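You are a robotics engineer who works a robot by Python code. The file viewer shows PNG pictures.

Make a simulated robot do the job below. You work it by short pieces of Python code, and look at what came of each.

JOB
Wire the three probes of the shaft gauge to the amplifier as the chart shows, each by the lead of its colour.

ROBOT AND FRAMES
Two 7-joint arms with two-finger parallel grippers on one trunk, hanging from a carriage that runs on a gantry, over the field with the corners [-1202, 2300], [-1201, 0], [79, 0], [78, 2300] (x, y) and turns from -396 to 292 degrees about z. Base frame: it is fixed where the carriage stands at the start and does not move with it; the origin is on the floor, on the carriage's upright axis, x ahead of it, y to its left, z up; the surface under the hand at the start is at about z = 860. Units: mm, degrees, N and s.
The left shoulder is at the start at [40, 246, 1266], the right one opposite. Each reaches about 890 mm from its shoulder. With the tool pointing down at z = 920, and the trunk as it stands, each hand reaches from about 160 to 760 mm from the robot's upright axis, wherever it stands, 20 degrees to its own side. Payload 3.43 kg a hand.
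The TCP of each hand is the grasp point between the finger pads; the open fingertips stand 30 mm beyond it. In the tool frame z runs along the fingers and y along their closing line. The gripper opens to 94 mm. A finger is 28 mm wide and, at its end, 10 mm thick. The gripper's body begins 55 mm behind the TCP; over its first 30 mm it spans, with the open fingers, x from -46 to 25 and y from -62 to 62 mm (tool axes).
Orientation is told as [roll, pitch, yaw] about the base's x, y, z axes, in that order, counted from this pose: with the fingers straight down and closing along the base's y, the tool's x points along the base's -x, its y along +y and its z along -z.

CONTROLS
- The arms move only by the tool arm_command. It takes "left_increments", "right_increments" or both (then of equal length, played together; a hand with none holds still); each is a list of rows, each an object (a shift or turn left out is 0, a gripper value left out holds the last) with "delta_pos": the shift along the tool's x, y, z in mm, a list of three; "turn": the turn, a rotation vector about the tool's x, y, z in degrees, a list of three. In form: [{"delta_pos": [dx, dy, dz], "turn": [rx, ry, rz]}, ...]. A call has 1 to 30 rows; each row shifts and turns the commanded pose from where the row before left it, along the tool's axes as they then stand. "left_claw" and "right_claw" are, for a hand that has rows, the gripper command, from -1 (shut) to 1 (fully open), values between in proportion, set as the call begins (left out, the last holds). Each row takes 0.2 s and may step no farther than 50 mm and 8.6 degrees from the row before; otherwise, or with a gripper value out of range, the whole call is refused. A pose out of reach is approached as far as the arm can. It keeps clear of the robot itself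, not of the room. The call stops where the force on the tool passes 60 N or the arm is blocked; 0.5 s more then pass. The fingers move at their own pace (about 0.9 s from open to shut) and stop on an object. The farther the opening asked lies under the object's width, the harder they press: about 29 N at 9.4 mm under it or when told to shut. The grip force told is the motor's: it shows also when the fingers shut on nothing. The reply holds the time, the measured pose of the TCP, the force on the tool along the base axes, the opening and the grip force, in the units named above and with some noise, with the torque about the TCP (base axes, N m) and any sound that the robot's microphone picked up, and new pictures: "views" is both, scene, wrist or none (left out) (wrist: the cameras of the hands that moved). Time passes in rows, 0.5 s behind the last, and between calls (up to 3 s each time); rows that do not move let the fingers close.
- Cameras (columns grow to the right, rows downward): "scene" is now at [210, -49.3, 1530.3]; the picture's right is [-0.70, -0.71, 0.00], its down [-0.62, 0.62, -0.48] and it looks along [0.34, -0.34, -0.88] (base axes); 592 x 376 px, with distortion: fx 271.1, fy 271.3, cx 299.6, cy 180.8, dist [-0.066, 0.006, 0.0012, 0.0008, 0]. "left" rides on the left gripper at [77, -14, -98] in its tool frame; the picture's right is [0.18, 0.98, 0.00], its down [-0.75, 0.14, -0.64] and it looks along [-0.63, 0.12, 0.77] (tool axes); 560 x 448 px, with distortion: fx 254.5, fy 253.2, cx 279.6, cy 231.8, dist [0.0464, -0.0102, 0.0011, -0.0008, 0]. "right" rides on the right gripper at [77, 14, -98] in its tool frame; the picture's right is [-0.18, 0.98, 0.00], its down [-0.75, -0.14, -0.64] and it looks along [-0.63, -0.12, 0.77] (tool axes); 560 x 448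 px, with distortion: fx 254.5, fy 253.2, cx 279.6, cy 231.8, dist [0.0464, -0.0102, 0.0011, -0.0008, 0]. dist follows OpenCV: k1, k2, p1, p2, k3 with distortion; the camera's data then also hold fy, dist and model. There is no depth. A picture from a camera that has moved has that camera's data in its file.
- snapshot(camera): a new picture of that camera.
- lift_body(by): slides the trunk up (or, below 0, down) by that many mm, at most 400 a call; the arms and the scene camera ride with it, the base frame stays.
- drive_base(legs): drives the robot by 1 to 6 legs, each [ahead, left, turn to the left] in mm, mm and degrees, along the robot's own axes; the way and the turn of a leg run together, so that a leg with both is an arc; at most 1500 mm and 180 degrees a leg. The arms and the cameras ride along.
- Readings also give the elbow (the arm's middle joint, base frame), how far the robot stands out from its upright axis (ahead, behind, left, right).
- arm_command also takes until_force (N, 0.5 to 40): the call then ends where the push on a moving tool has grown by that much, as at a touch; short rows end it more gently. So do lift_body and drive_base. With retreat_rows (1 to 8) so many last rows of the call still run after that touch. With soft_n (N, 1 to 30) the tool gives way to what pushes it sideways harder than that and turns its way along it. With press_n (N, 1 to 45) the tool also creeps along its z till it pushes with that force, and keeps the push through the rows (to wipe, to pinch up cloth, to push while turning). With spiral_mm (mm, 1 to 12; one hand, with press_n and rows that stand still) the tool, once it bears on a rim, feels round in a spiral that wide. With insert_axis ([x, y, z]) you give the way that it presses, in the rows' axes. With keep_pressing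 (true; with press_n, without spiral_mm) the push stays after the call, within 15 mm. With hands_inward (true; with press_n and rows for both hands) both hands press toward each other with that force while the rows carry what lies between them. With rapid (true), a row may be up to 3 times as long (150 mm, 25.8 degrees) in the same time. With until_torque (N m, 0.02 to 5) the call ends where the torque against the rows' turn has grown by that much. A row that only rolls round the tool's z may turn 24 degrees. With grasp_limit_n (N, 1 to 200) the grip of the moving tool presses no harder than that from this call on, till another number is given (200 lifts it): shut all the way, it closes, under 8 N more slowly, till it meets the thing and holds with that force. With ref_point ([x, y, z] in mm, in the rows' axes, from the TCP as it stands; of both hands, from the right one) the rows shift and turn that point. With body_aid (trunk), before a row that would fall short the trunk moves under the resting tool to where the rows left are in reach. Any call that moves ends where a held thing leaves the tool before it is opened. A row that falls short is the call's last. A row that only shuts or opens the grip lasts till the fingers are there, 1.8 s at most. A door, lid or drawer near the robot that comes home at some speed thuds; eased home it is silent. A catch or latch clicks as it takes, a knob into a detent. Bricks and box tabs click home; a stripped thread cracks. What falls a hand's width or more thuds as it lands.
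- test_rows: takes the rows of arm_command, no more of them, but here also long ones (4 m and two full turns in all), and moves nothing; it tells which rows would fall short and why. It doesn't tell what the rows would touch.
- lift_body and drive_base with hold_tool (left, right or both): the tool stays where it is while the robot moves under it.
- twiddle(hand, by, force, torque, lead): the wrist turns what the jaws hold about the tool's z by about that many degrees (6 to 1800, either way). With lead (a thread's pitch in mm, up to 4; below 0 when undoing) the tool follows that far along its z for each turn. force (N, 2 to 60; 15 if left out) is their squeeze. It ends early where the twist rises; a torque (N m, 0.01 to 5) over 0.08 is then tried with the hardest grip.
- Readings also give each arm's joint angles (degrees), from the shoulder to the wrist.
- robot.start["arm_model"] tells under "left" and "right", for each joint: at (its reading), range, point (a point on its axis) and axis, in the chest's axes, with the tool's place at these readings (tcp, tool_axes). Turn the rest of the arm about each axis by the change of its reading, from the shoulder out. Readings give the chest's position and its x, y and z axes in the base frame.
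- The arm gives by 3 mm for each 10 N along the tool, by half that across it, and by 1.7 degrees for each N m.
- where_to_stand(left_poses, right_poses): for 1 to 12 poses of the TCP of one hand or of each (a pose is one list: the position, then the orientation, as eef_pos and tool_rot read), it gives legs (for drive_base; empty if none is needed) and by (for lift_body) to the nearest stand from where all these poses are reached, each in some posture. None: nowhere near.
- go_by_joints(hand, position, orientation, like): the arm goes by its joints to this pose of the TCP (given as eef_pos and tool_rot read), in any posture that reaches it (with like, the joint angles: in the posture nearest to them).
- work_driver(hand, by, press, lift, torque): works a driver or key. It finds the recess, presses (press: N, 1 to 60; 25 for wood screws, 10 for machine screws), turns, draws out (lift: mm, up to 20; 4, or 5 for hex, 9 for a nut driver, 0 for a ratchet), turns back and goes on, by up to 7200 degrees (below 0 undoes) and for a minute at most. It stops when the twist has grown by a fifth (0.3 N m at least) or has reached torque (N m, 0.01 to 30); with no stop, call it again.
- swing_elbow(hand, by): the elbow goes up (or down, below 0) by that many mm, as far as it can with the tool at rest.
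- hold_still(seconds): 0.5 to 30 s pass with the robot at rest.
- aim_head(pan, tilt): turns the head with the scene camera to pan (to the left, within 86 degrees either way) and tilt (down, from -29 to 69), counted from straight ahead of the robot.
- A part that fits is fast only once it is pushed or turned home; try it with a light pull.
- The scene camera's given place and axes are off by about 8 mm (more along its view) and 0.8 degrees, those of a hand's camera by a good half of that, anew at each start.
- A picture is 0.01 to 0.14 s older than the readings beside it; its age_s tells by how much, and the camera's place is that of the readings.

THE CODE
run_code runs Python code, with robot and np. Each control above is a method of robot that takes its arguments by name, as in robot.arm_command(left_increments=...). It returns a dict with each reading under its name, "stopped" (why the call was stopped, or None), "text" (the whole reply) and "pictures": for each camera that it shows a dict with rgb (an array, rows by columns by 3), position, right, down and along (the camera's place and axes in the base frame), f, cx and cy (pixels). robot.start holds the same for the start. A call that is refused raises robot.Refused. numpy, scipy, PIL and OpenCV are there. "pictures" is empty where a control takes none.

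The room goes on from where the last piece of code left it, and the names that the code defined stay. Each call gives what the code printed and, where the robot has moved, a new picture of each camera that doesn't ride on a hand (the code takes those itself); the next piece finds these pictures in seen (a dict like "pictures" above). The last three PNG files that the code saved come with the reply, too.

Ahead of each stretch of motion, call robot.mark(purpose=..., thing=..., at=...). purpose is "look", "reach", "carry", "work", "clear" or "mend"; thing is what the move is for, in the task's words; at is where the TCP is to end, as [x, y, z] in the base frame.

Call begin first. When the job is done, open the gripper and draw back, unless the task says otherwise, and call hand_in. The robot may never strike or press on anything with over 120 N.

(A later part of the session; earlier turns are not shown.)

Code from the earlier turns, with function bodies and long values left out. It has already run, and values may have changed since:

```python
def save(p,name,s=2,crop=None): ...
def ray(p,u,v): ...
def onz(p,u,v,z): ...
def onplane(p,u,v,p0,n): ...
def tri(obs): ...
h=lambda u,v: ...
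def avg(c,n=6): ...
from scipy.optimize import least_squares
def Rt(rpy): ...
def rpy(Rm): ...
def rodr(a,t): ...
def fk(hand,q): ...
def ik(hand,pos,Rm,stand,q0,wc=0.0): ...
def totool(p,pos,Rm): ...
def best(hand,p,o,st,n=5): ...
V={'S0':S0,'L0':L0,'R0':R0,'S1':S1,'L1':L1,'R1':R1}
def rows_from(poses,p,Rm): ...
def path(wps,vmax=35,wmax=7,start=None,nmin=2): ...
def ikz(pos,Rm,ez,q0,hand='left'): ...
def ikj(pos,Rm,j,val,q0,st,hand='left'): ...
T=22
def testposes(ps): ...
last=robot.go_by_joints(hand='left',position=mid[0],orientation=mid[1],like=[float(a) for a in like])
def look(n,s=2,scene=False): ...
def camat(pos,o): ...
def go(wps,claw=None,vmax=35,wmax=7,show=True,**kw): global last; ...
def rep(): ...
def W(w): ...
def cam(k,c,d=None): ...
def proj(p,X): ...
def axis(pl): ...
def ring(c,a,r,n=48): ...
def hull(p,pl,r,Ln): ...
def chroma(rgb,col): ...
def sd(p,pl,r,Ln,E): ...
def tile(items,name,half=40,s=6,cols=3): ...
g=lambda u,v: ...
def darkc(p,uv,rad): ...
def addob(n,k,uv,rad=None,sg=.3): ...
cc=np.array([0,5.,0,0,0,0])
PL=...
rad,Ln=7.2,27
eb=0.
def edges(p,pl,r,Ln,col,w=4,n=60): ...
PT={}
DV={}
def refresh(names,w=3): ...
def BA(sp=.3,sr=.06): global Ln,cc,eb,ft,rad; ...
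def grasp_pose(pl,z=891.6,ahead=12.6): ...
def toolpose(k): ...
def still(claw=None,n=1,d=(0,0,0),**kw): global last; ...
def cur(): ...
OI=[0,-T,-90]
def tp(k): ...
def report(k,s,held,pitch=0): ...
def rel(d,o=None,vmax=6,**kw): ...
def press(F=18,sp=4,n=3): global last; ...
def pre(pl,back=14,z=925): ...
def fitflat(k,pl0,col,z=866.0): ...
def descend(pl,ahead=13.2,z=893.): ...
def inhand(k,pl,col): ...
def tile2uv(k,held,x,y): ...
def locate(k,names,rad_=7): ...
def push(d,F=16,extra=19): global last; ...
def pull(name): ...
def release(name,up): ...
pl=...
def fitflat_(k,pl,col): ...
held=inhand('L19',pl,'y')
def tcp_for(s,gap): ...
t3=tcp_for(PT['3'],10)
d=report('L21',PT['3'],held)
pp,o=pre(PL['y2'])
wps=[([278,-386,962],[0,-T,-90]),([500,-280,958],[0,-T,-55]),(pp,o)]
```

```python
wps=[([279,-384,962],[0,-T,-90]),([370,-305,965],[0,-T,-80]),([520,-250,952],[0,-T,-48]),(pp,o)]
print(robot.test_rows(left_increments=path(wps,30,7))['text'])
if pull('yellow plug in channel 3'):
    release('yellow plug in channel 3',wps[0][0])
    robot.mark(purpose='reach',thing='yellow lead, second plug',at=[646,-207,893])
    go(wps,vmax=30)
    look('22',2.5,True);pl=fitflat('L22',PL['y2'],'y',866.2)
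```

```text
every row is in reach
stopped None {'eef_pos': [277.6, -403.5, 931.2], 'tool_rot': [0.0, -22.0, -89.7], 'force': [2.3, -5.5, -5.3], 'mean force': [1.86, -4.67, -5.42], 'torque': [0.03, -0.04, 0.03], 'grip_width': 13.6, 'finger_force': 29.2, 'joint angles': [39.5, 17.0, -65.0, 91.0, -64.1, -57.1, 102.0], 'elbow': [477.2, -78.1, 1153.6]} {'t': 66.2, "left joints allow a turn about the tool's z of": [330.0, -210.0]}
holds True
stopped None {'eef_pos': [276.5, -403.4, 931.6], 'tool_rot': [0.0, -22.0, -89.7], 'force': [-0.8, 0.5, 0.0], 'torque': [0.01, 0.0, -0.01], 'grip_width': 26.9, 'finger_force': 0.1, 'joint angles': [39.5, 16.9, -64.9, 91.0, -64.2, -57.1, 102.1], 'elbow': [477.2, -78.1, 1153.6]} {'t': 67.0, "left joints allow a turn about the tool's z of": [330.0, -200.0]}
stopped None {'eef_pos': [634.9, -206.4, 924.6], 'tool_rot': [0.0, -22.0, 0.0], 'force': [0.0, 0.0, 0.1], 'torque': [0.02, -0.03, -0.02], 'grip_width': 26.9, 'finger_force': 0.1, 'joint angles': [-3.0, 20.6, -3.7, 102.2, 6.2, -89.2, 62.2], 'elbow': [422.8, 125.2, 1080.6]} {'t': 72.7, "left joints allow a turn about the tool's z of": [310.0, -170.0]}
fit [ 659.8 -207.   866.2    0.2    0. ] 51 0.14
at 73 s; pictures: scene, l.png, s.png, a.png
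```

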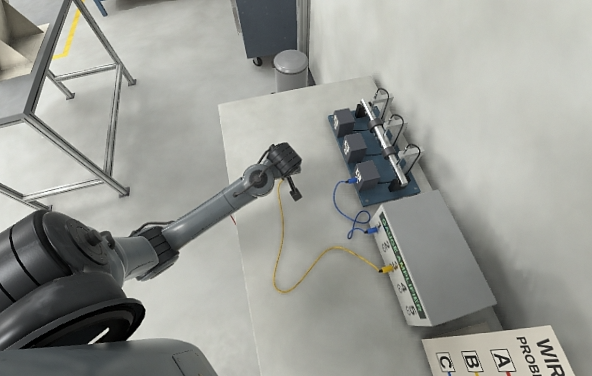

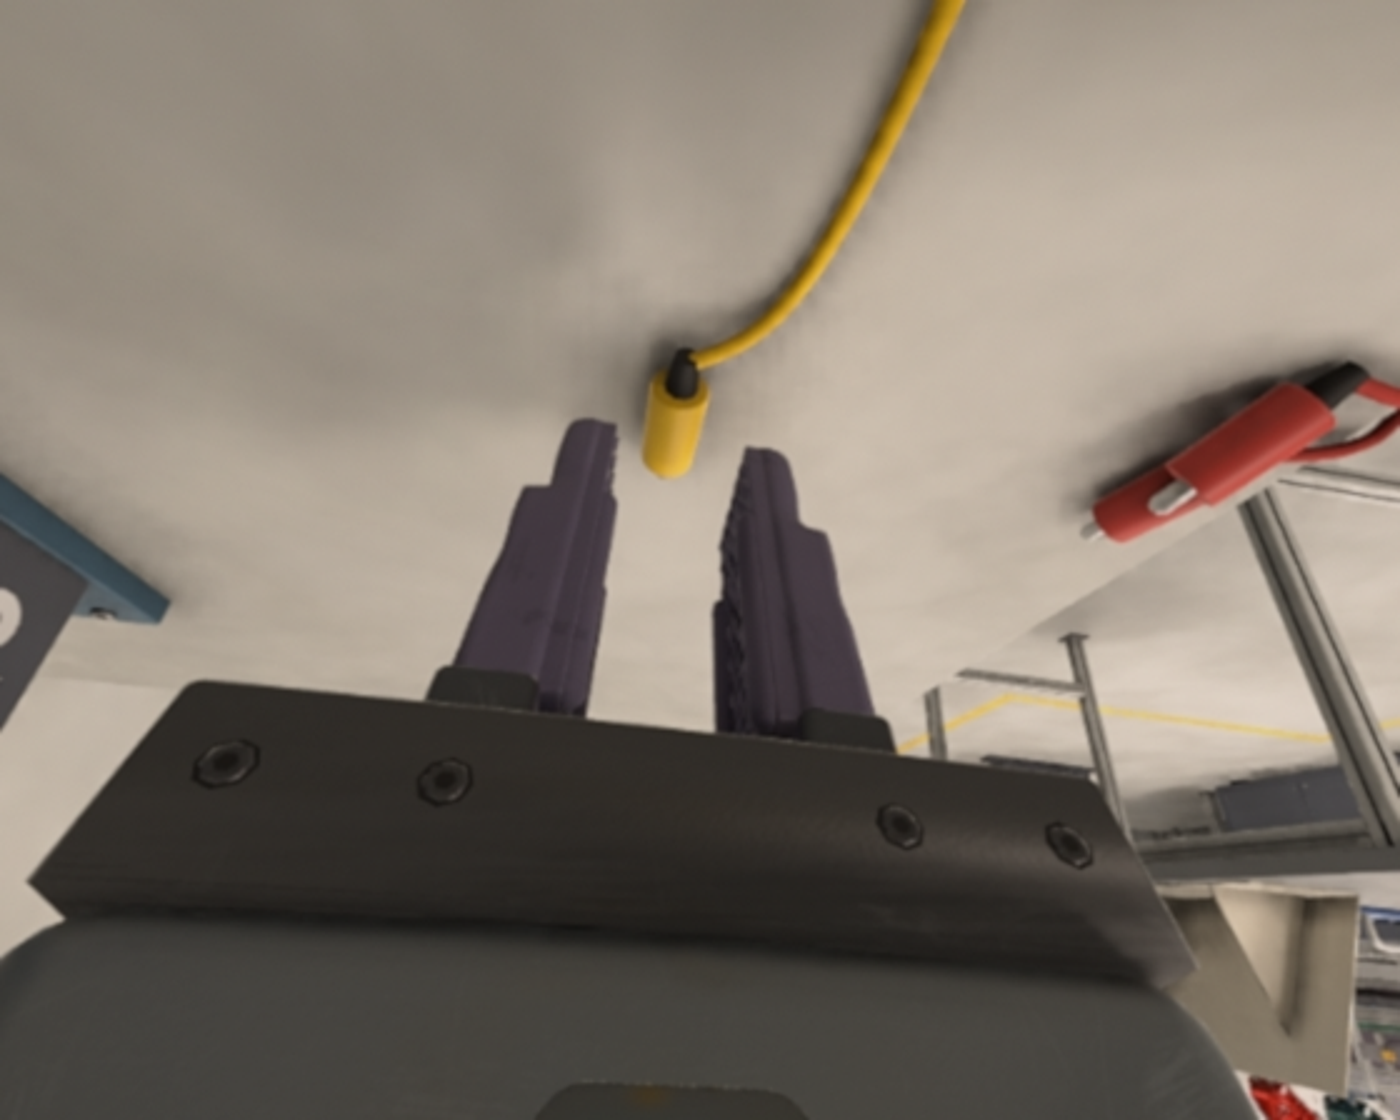

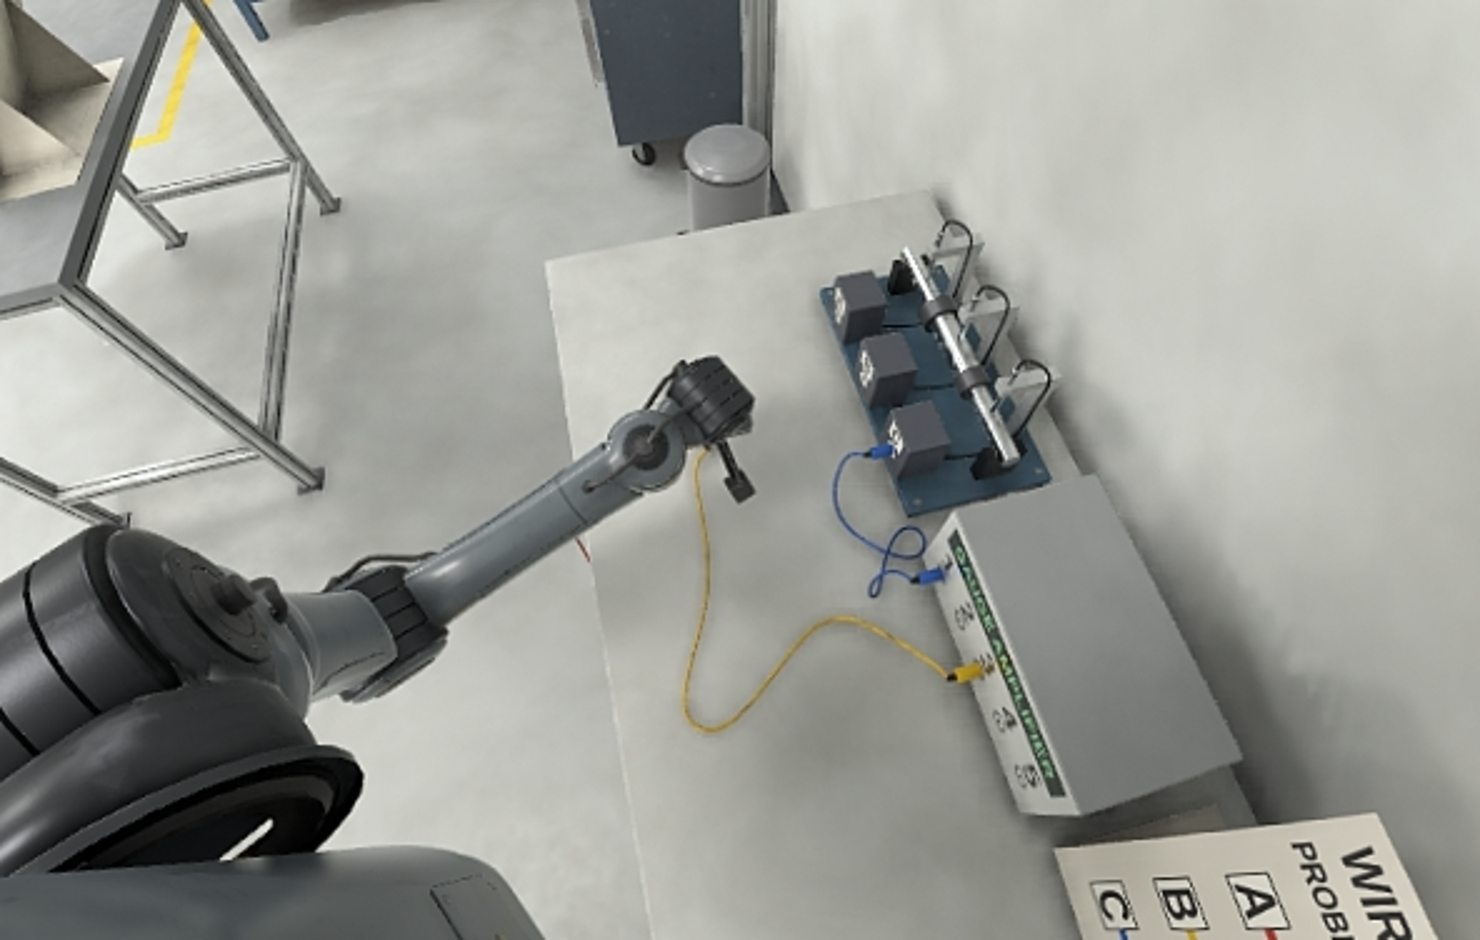

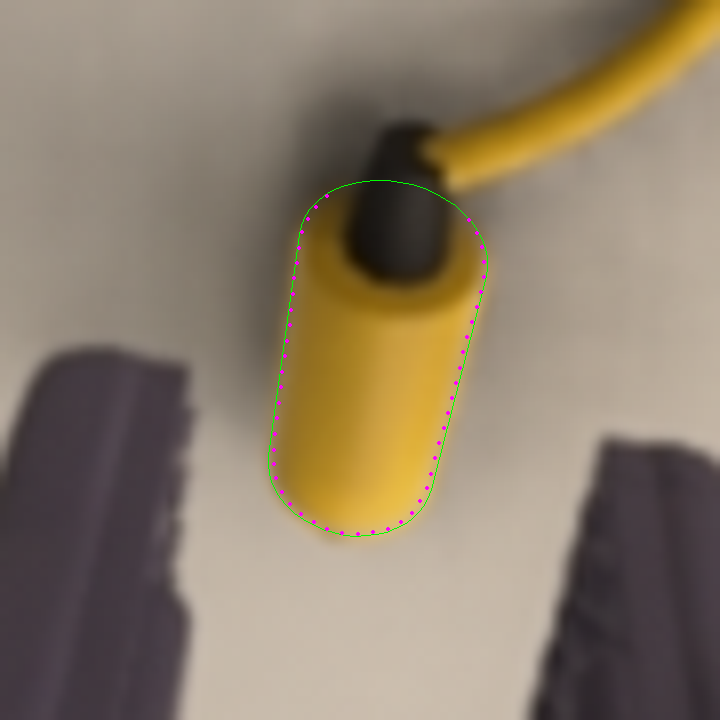

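```python
descend(pl,z=892.5)
look('23',2.5)
held=inhand('L23',pl,'y');print(held)
assert abs(held[0]+2.5)<2.0 and held[2]<31
still(-1,2)
assert 11<last['left_grip_width']<15
tB=tcp_for(PT['B'],10)
robot.mark(purpose='carry',thing='yellow lead, plug to probe socket B',at=[float(a) for a in tcp_for(PT['B'],-9)])
go([([648,-213,922],[0,-T,-6]),([662,-310,938],[0,-T,-70]),(tB+[0,22,1],OI),(tB,OI)],vmax=28)
look('24',2.5,True);locate('L24',['A']);d=report('L24',PT['B'],held)
```

```text
stopped None {'eef_pos': [644.9, -207.6, 894.0], 'tool_rot': [0.2, -21.9, 0.3], 'force': [-0.3, -0.4, -0.5], 'torque': [0.0, 0.02, -0.01], 'grip_width': 26.9, 'finger_force': 0.1, 'joint angles': [-1.9, 20.0, -4.1, 96.0, 6.5, -84.3, 62.1], 'elbow': [420.4, 121.0, 1081.0]} {'t': 74.7, "left joints allow a turn about the tool's z of": [350.0, -200.0]}
fit [ 660.3 -206.9  866.    -0.     0. ] 51 0.2
tcp [ 645.4 -208.1  893.3] [  0.2 -21.9   0.3] plug in yaw frame [ 14.9   1.1 -27.3]
[-3.6  0.  30.9]
stopped None {'eef_pos': [644.7, -206.5, 893.2], 'tool_rot': [0.2, -21.9, 0.3], 'force': [-0.7, 0.4, -0.3], 'mean force': [-0.11, -0.11, -0.14], 'torque': [-0.01, 0.01, 0.0], 'grip_width': 13.2, 'finger_force': 28.9, 'joint angles': [-1.9, 20.0, -4.0, 95.9, 6.5, -84.2, 62.1], 'elbow': [420.4, 121.0, 1081.0]} {'t': 75.7, "left joints allow a turn about the tool's z of": [350.0, -200.0]}
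stopped None {'eef_pos': [667.2, -380.2, 930.5], 'tool_rot': [-0.2, -22.0, -90.3], 'force': [0.8, 0.1, 0.0], 'torque': [-0.01, -0.01, 0.0], 'grip_width': 13.2, 'finger_force': 29.1, 'joint angles': [28.2, 8.0, 21.6, 63.2, -50.4, -72.1, -0.9], 'elbow': [451.0, -52.8, 1118.6]} {'t': 79.4, "left joints allow a turn about the tool's z of": [280.0, -360.0]}
locate [-0.8 -0.3 -0.6] [-0.1 -0.1]
tcp [ 667.1 -380.4  929.5] plug [ 666.9 -395.4  902.2  -90.4    0. ] tip [ 666.7 -418.1  902.3] socket-tip [  1.1 -10.5   1.9]
at 79 s; pictures: scene, l.png, s.png, a.png
```

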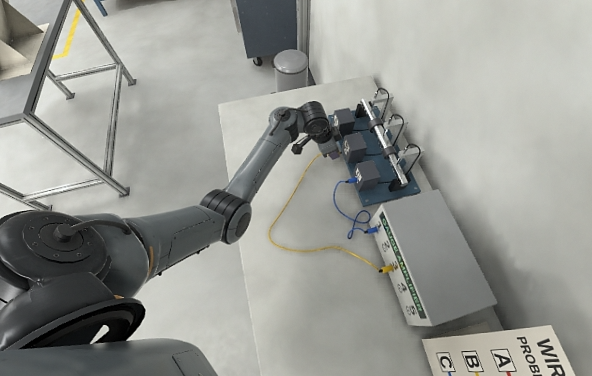

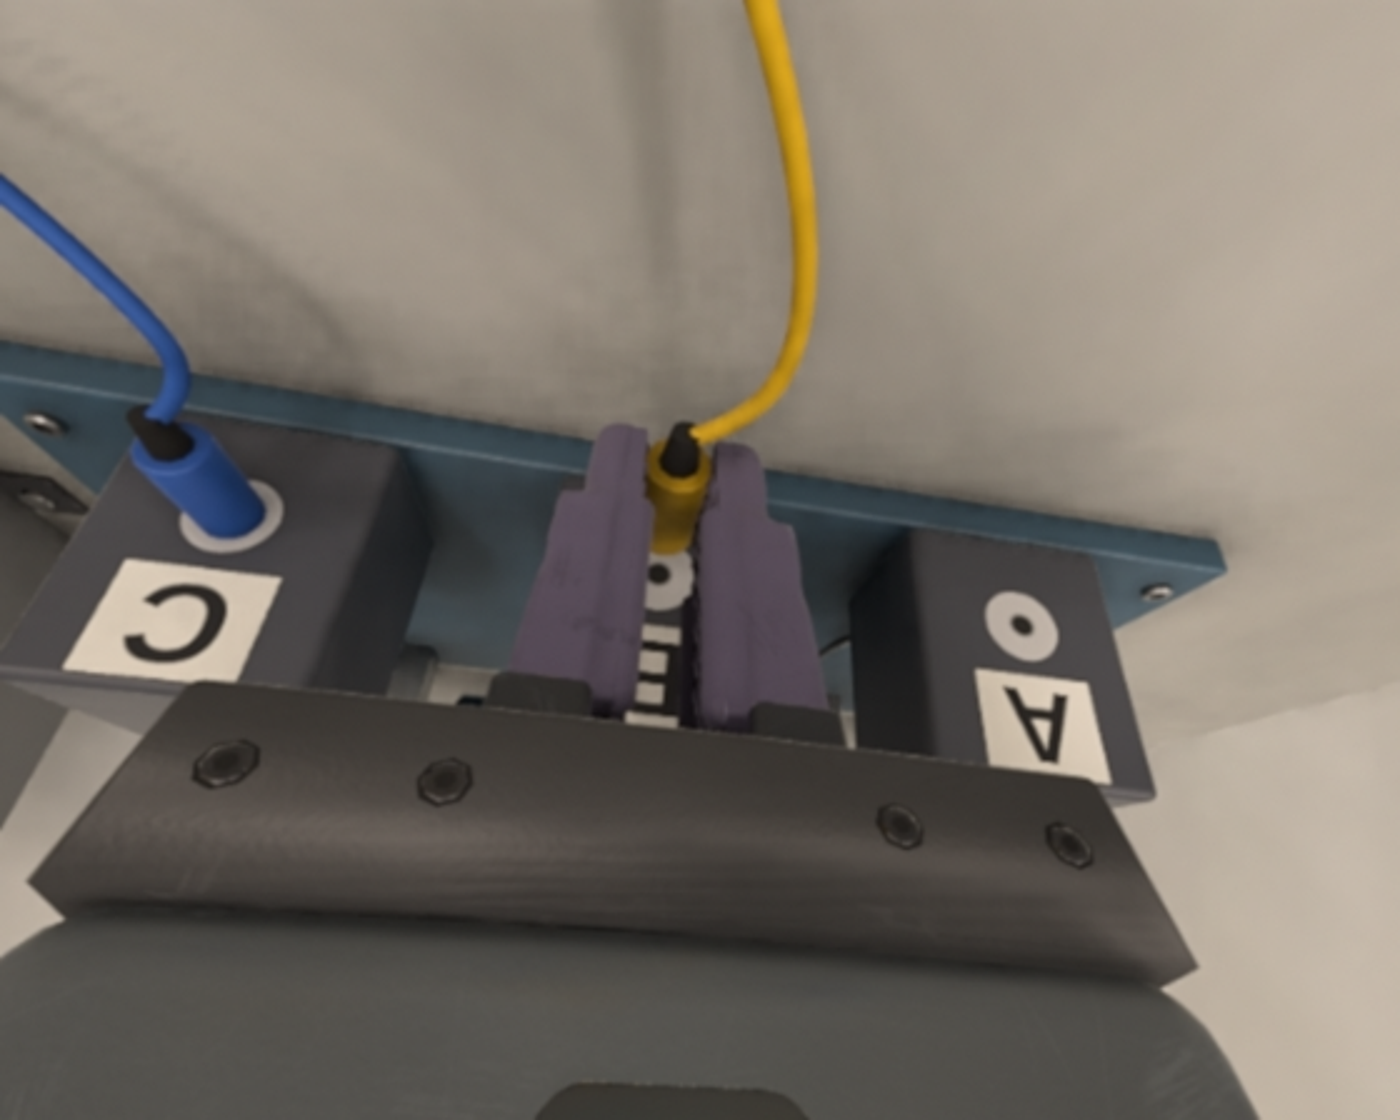

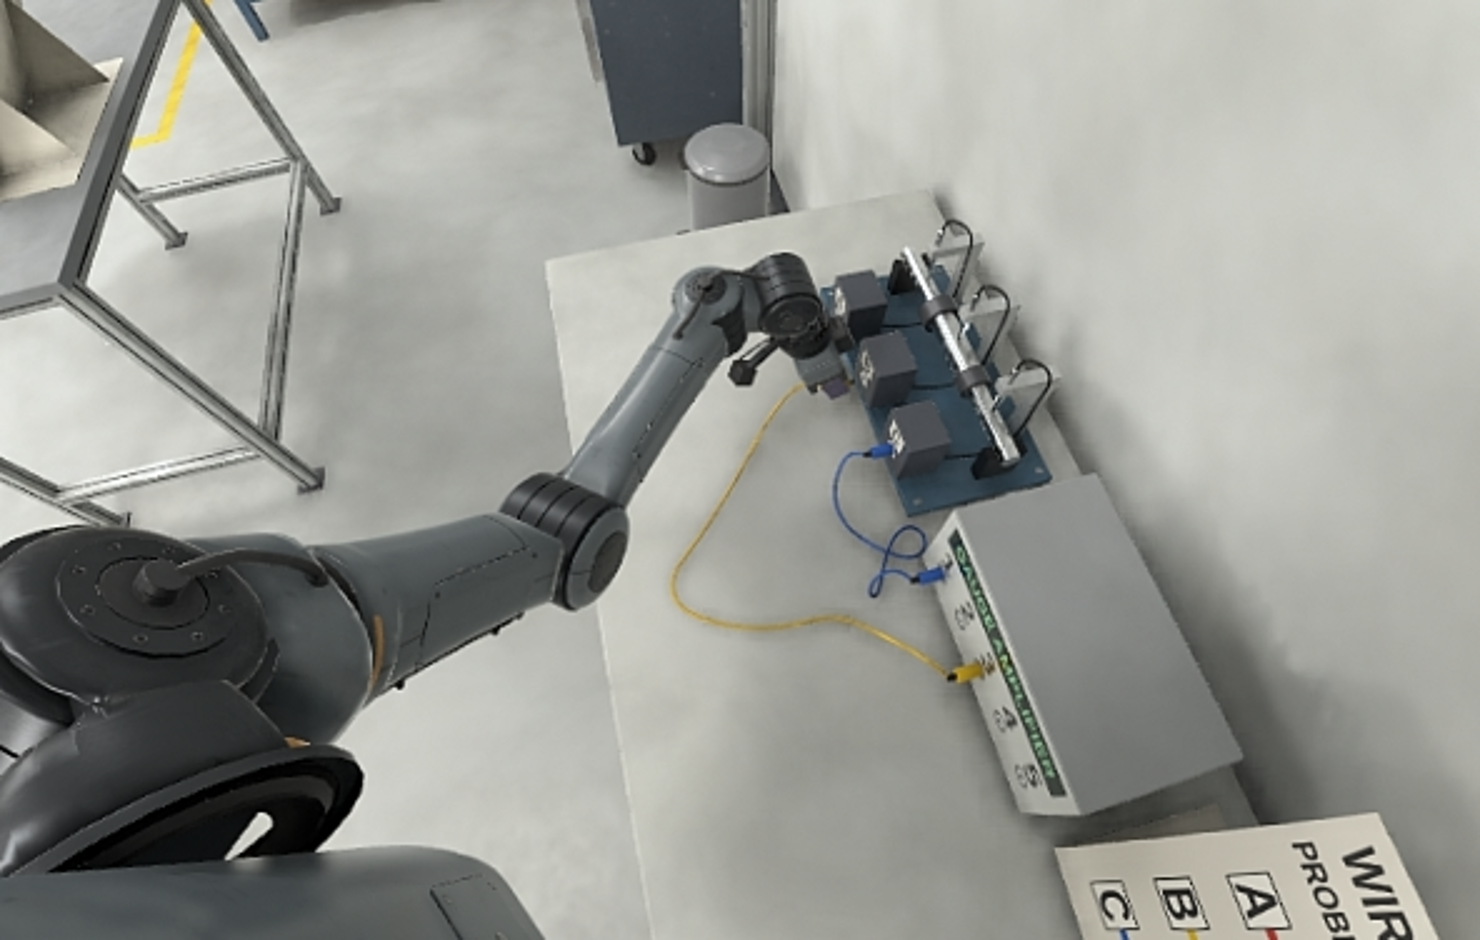

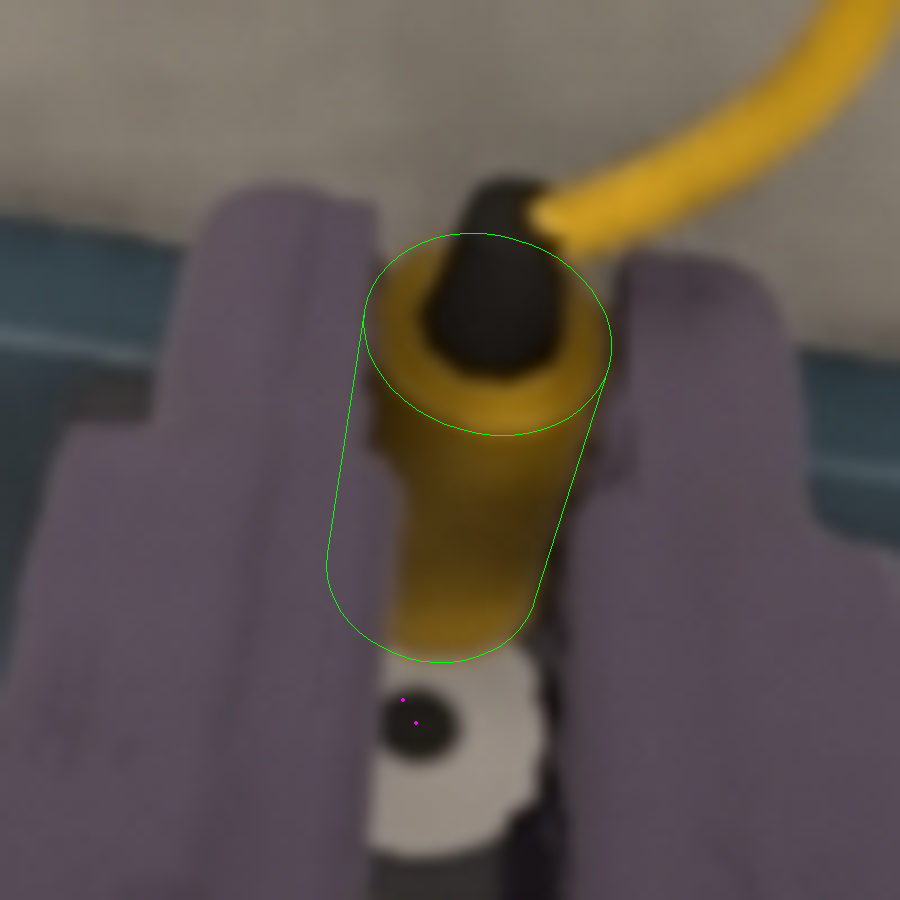

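```python
robot.mark(purpose='work',thing='yellow plug, press into probe socket B',at=[float(a) for a in tcp_for(PT['B'],-9)])
push(d*[.7,1,.7],extra=21)
look('25',2.5);locate('L25',['A']);d=report('L25',PT['B'],held)
# red plugs from the pictures so far
def fit3(pl0,ks,col='r',mask=None,w0=5):
    pl=np.array(pl0,float)
    for w in (w0,3,2.5,2):
        Es={k:edges(cam(k,cc,DV.get(k)),pl,rad,Ln,col,w) for k in ks}
        if mask is not None:
            Es={k:(E[sd(cam(k,cc,DV.get(k)),mask,rad,Ln,E)>1] if len(E) else E) for k,E in Es.items()}
        s=least_squares(lambda x:np.concatenate([sd(cam(k,cc,DV.get(k)),x,rad,Ln,E)-eb for k,E in Es.items() if len(E)]),pl,loss='soft_l1',f_scale=.5);pl=s.x
    print('fit3',pl,{k:len(E) for k,E in Es.items()},round(float(s.fun.std()),2));return pl,Es
r1=np.r_[tri([(cam('L0',cc),*h(372,243)),(cam('L22',cc),*g(1251,443))])[0],-35,0]
r2=np.r_[tri([(cam('L0',cc),*h(378,277)),(cam('L17',cc),*g(1268,537))])[0],-10,0]
print(r1,r2)
r1,E1=fit3(r1,['L0','L22','L17']);r2,E2=fit3(r2,['L0','L22','L17','L18','L5'],mask=r1)
items=[]
for k in ['L0','L22','L17','L18','L23','L5']:
    p=cam(k,cc,DV.get(k));items.append((p,proj(p,(r1[:3]+r2[:3])/2)[0],[hull(p,r1,rad,Ln)[0],hull(p,r2,rad,Ln)[0]],[]))
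tile(items,'b.png',65,4,3)
```

```text
stopped stopped in row 16 (left hand): the force on the tool changed by as much as was asked; the commanded pose now lies on the row's line, as far along as the tool got {'eef_pos': [669.3, -403.2, 930.3], 'tool_rot': [-0.2, -20.9, -90.1], 'force': [0.2, 5.9, 0.5], 'torque': [0.14, 0.0, 0.01], 'grip_width': 13.2, 'finger_force': 29.0, 'joint angles': [32.0, 8.8, 17.5, 57.7, -46.1, -71.0, -1.8], 'elbow': [460.9, -65.7, 1134.8]} {'t': 83.4, "left joints allow a turn about the tool's z of": [280.0, -360.0], 'heard': 'snap'}
locate [-0.6 -0.5 -0. ] [-0.1  0. ]
tcp [ 668.7 -403.6  930.1] plug [ 668.5 -418.1  902.6  -90.3   -1. ] tip [ 668.4 -440.8  902.2] socket-tip [-0.6 12.2  2. ]
[627.4 -67.  870.3 -35.    0. ] [658.7 -65.4 864.6 -10.    0. ]
fit3 [628.3 -67.4 870.7 -24.2  17.6] {'L0': 21, 'L22': 24, 'L17': 18} 0.6
fit3 [656.7 -65.  866.  -11.6  -1.4] {'L0': 25, 'L22': 28, 'L17': 26, 'L18': 21, 'L5': 44} 0.59
at 83 s; pictures: scene, l.png, a.png, b.png
```

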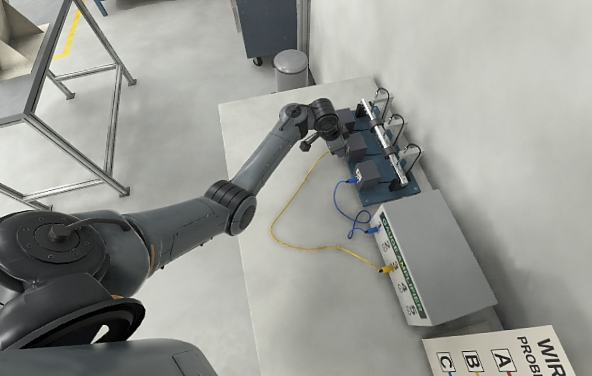

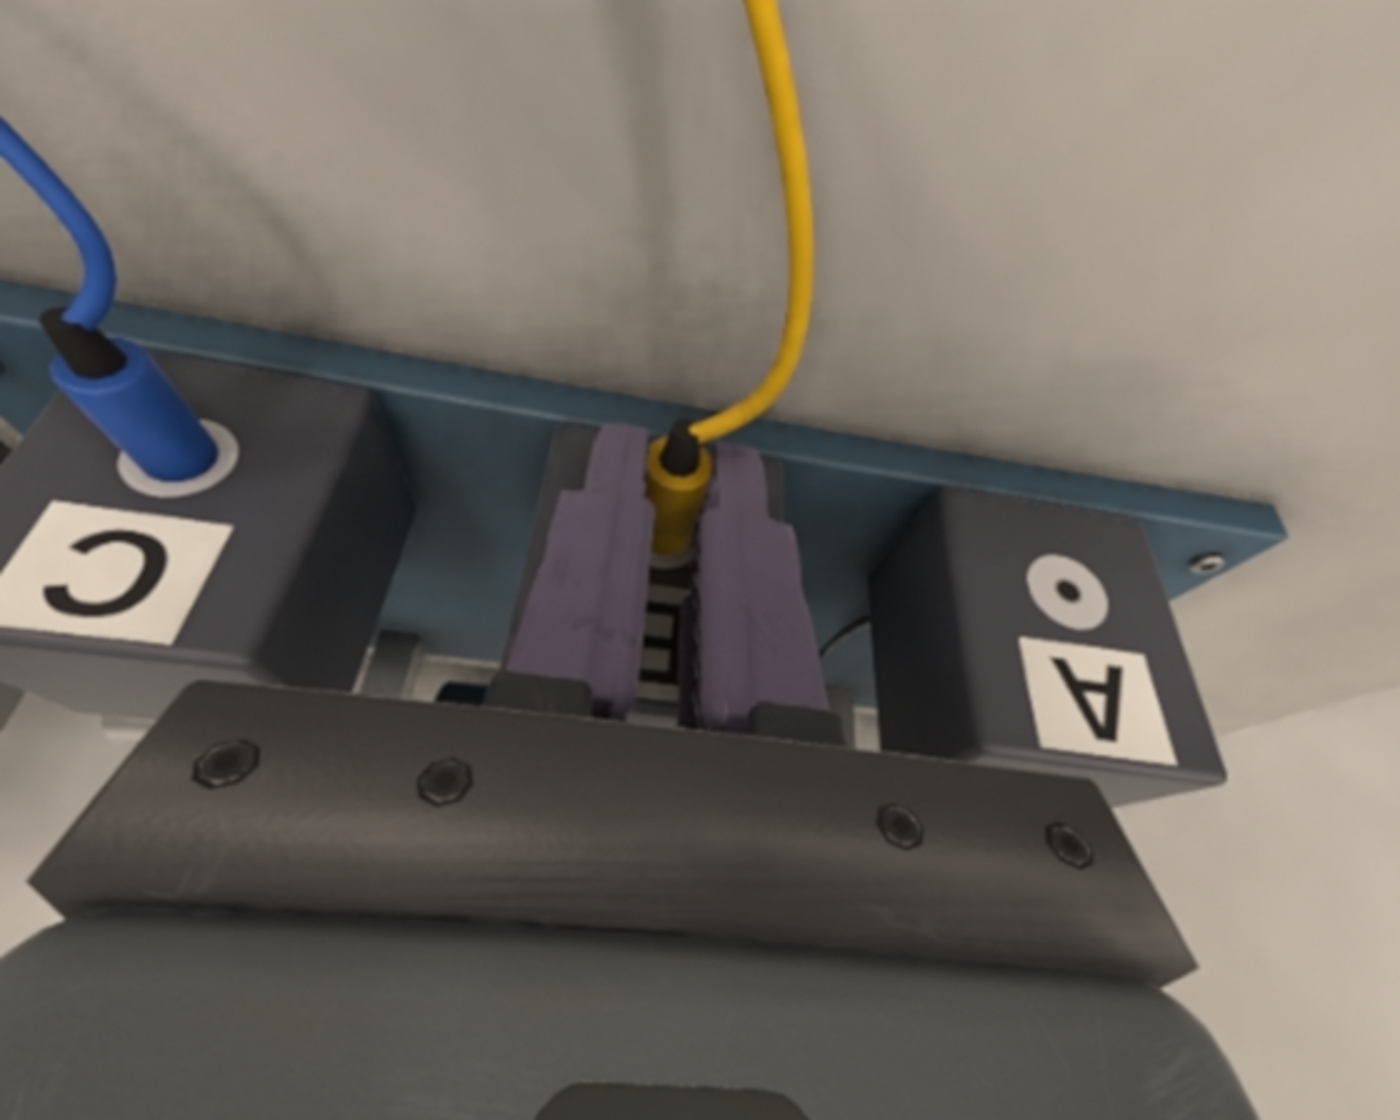

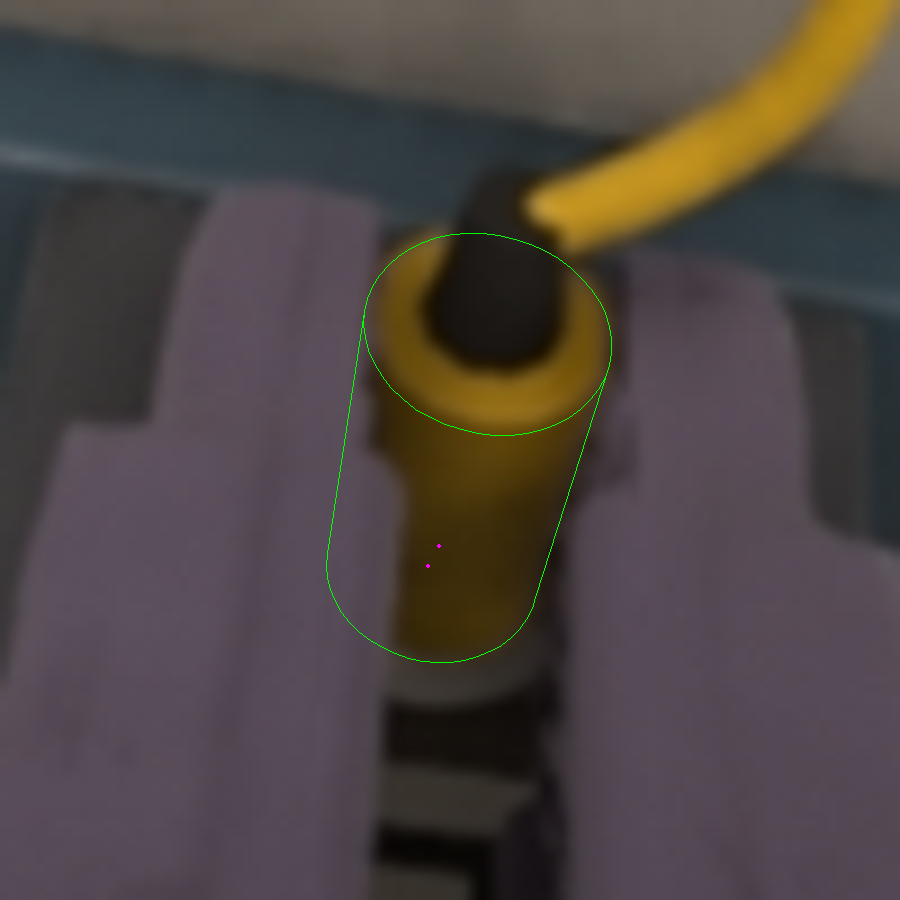

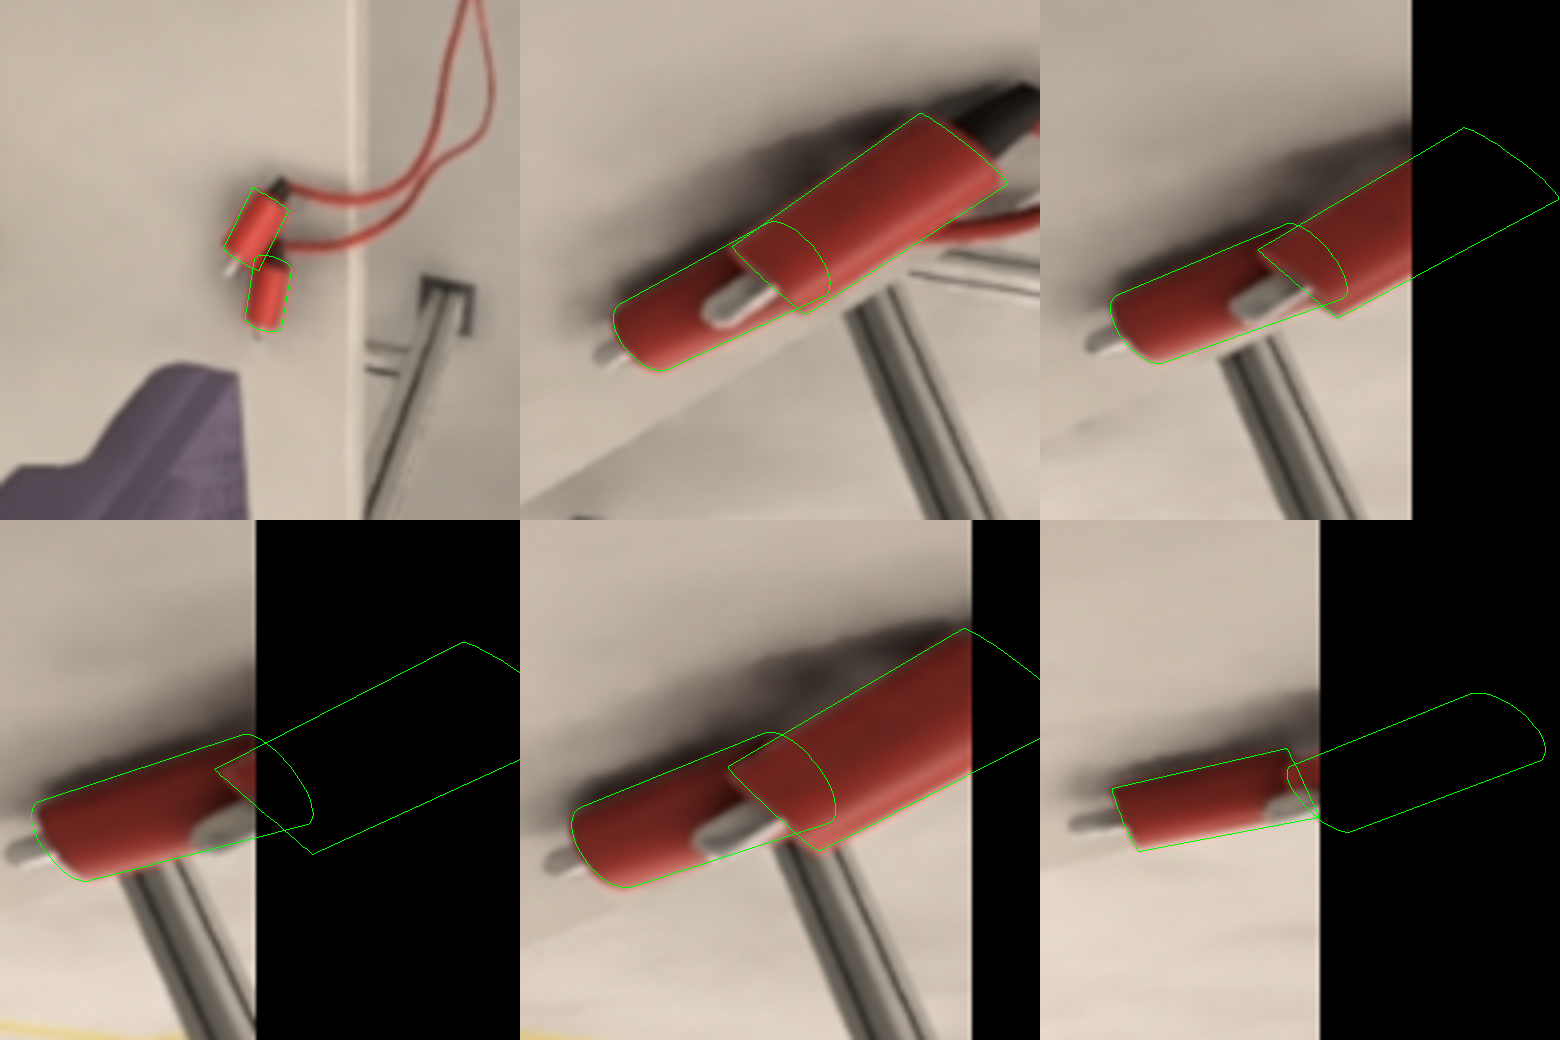

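```python
HD=np.array([-1.8,0,29.3])
def grasp3(pl,hd=HD):
    o=[0,-T-pl[4],pl[3]];return pl[:3]-Rt(o)@hd,o
gp,o=grasp3(r1);print(gp,o)
pp=gp-axis(np.r_[r1[:4],0])*12+[0,0,34]
via=([630,-150,955],[0,-32,-40])
print(proj(camat(*via),[r1[:3],r2[:3]]),proj(camat(pp,o),[r1[:3],r2[:3]]))
wps=[([668,-384,962],[0,-T,-90]),([655,-290,965],[0,-25,-72]),via]
print(testposes(wps+[(pp,o),(gp,o),(gp+[0,-10,35],o),([570,-260,950],[0,-T,-65]),([290,-320,960],OI),([222,-404,930],OI)]))
```

```text
[609.9 -59.2 892.1] [0, np.float64(-39.59527704464824), np.float64(-24.151151402108205)]
[[469.8  12.6]
 [470.1  61.2]] [[282.1 154. ]
 [295.8 167.1]]
(9, 'every row is in reach')
at 83 s; pictures: scene
```

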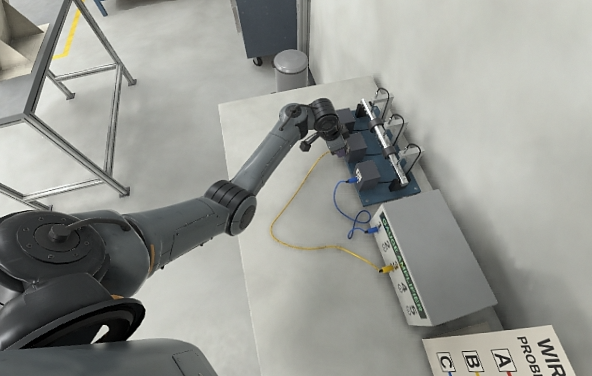

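```python
via=([610,-125,952],[0,-34,-38])
wps=[([668,-384,962],[0,-T,-90]),([650,-285,965],[0,-25,-72]),via]
if pull('yellow plug in socket B'):
    release('yellow plug in socket B',wps[0][0])
    robot.mark(purpose='reach',thing='red lead, first plug',at=[float(a) for a in gp])
    go(wps,vmax=30)
    look('26',2.5);save(V['L26'],'b.png',2.5)
    go([(pp,o)],vmax=25)
    look('27',2.5)
    r1,E1=fit3(r1,['L0','L22','L17','L26','L27']);r2,E2=fit3(r2,['L0','L22','L17','L18','L5','L26','L27'],mask=r1)
    items=[]
    for k in ['L26','L27']:
        p=cam(k,cc,DV.get(k));items.append((p,proj(p,r1[:3])[0],[hull(p,r1,rad,Ln)[0],hull(p,r2,rad,Ln)[0]],np.r_[E1[k],E2[k]]))
    tile(items,'a.png',65,6,2)
```

```text
stopped None {'eef_pos': [669.0, -402.7, 930.1], 'tool_rot': [0.2, -22.0, -90.1], 'force': [3.2, -3.8, -5.1], 'mean force': [2.55, -3.49, -4.84], 'torque': [0.04, -0.06, 0.08], 'grip_width': 13.2, 'finger_force': 29.0, 'joint angles': [30.9, 8.8, 17.7, 59.1, -46.2, -70.1, -1.7], 'elbow': [457.5, -61.6, 1130.3]} {'t': 84.3, "left joints allow a turn about the tool's z of": [280.0, -360.0]}
holds True
stopped None {'eef_pos': [667.9, -402.6, 931.9], 'tool_rot': [0.2, -22.0, -90.1], 'force': [0.0, 0.1, 0.0], 'torque': [-0.02, 0.01, -0.01], 'grip_width': 27.0, 'finger_force': 0.0, 'joint angles': [30.8, 8.6, 17.7, 59.5, -46.4, -70.4, -1.4], 'elbow': [455.5, -61.3, 1130.5]} {'t': 85.1, "left joints allow a turn about the tool's z of": [280.0, -360.0]}
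stopped None {'eef_pos': [610.5, -122.6, 949.8], 'tool_rot': [-0.5, -33.9, -38.0], 'force': [-1.2, 0.1, 1.4], 'torque': [-0.01, 0.01, 0.0], 'grip_width': 27.0, 'finger_force': 0.0, 'joint angles': [-24.1, -0.1, 25.8, 122.3, -21.1, -64.5, 24.9], 'elbow': [268.3, 189.9, 1079.9]} {'t': 87.8, "left joints allow a turn about the tool's z of": [280.0, -30.0]}
stopped None {'eef_pos': [599.4, -55.8, 928.7], 'tool_rot': [0.4, -39.4, -24.4], 'force': [-0.1, 0.3, -0.1], 'torque': [0.02, 0.02, -0.02], 'grip_width': 27.0, 'finger_force': 0.1, 'joint angles': [-38.0, 3.1, 15.1, 124.2, 13.0, -52.5, 18.3], 'elbow': [246.5, 259.4, 1114.9]} {'t': 89.2, "left joints allow a turn about the tool's z of": [270.0, -30.0]}
fit3 [628.1 -67.8 871.1 -30.2  20.4] {'L0': 22, 'L22': 24, 'L17': 19, 'L26': 26, 'L27': 38} 0.79
fit3 [656.7 -65.2 866.2 -13.   -0.2] {'L0': 25, 'L22': 27, 'L17': 25, 'L18': 22, 'L5': 42, 'L26': 36, 'L27': 29} 0.72
at 89 s; pictures: scene, b.png, l.png, a.png
```

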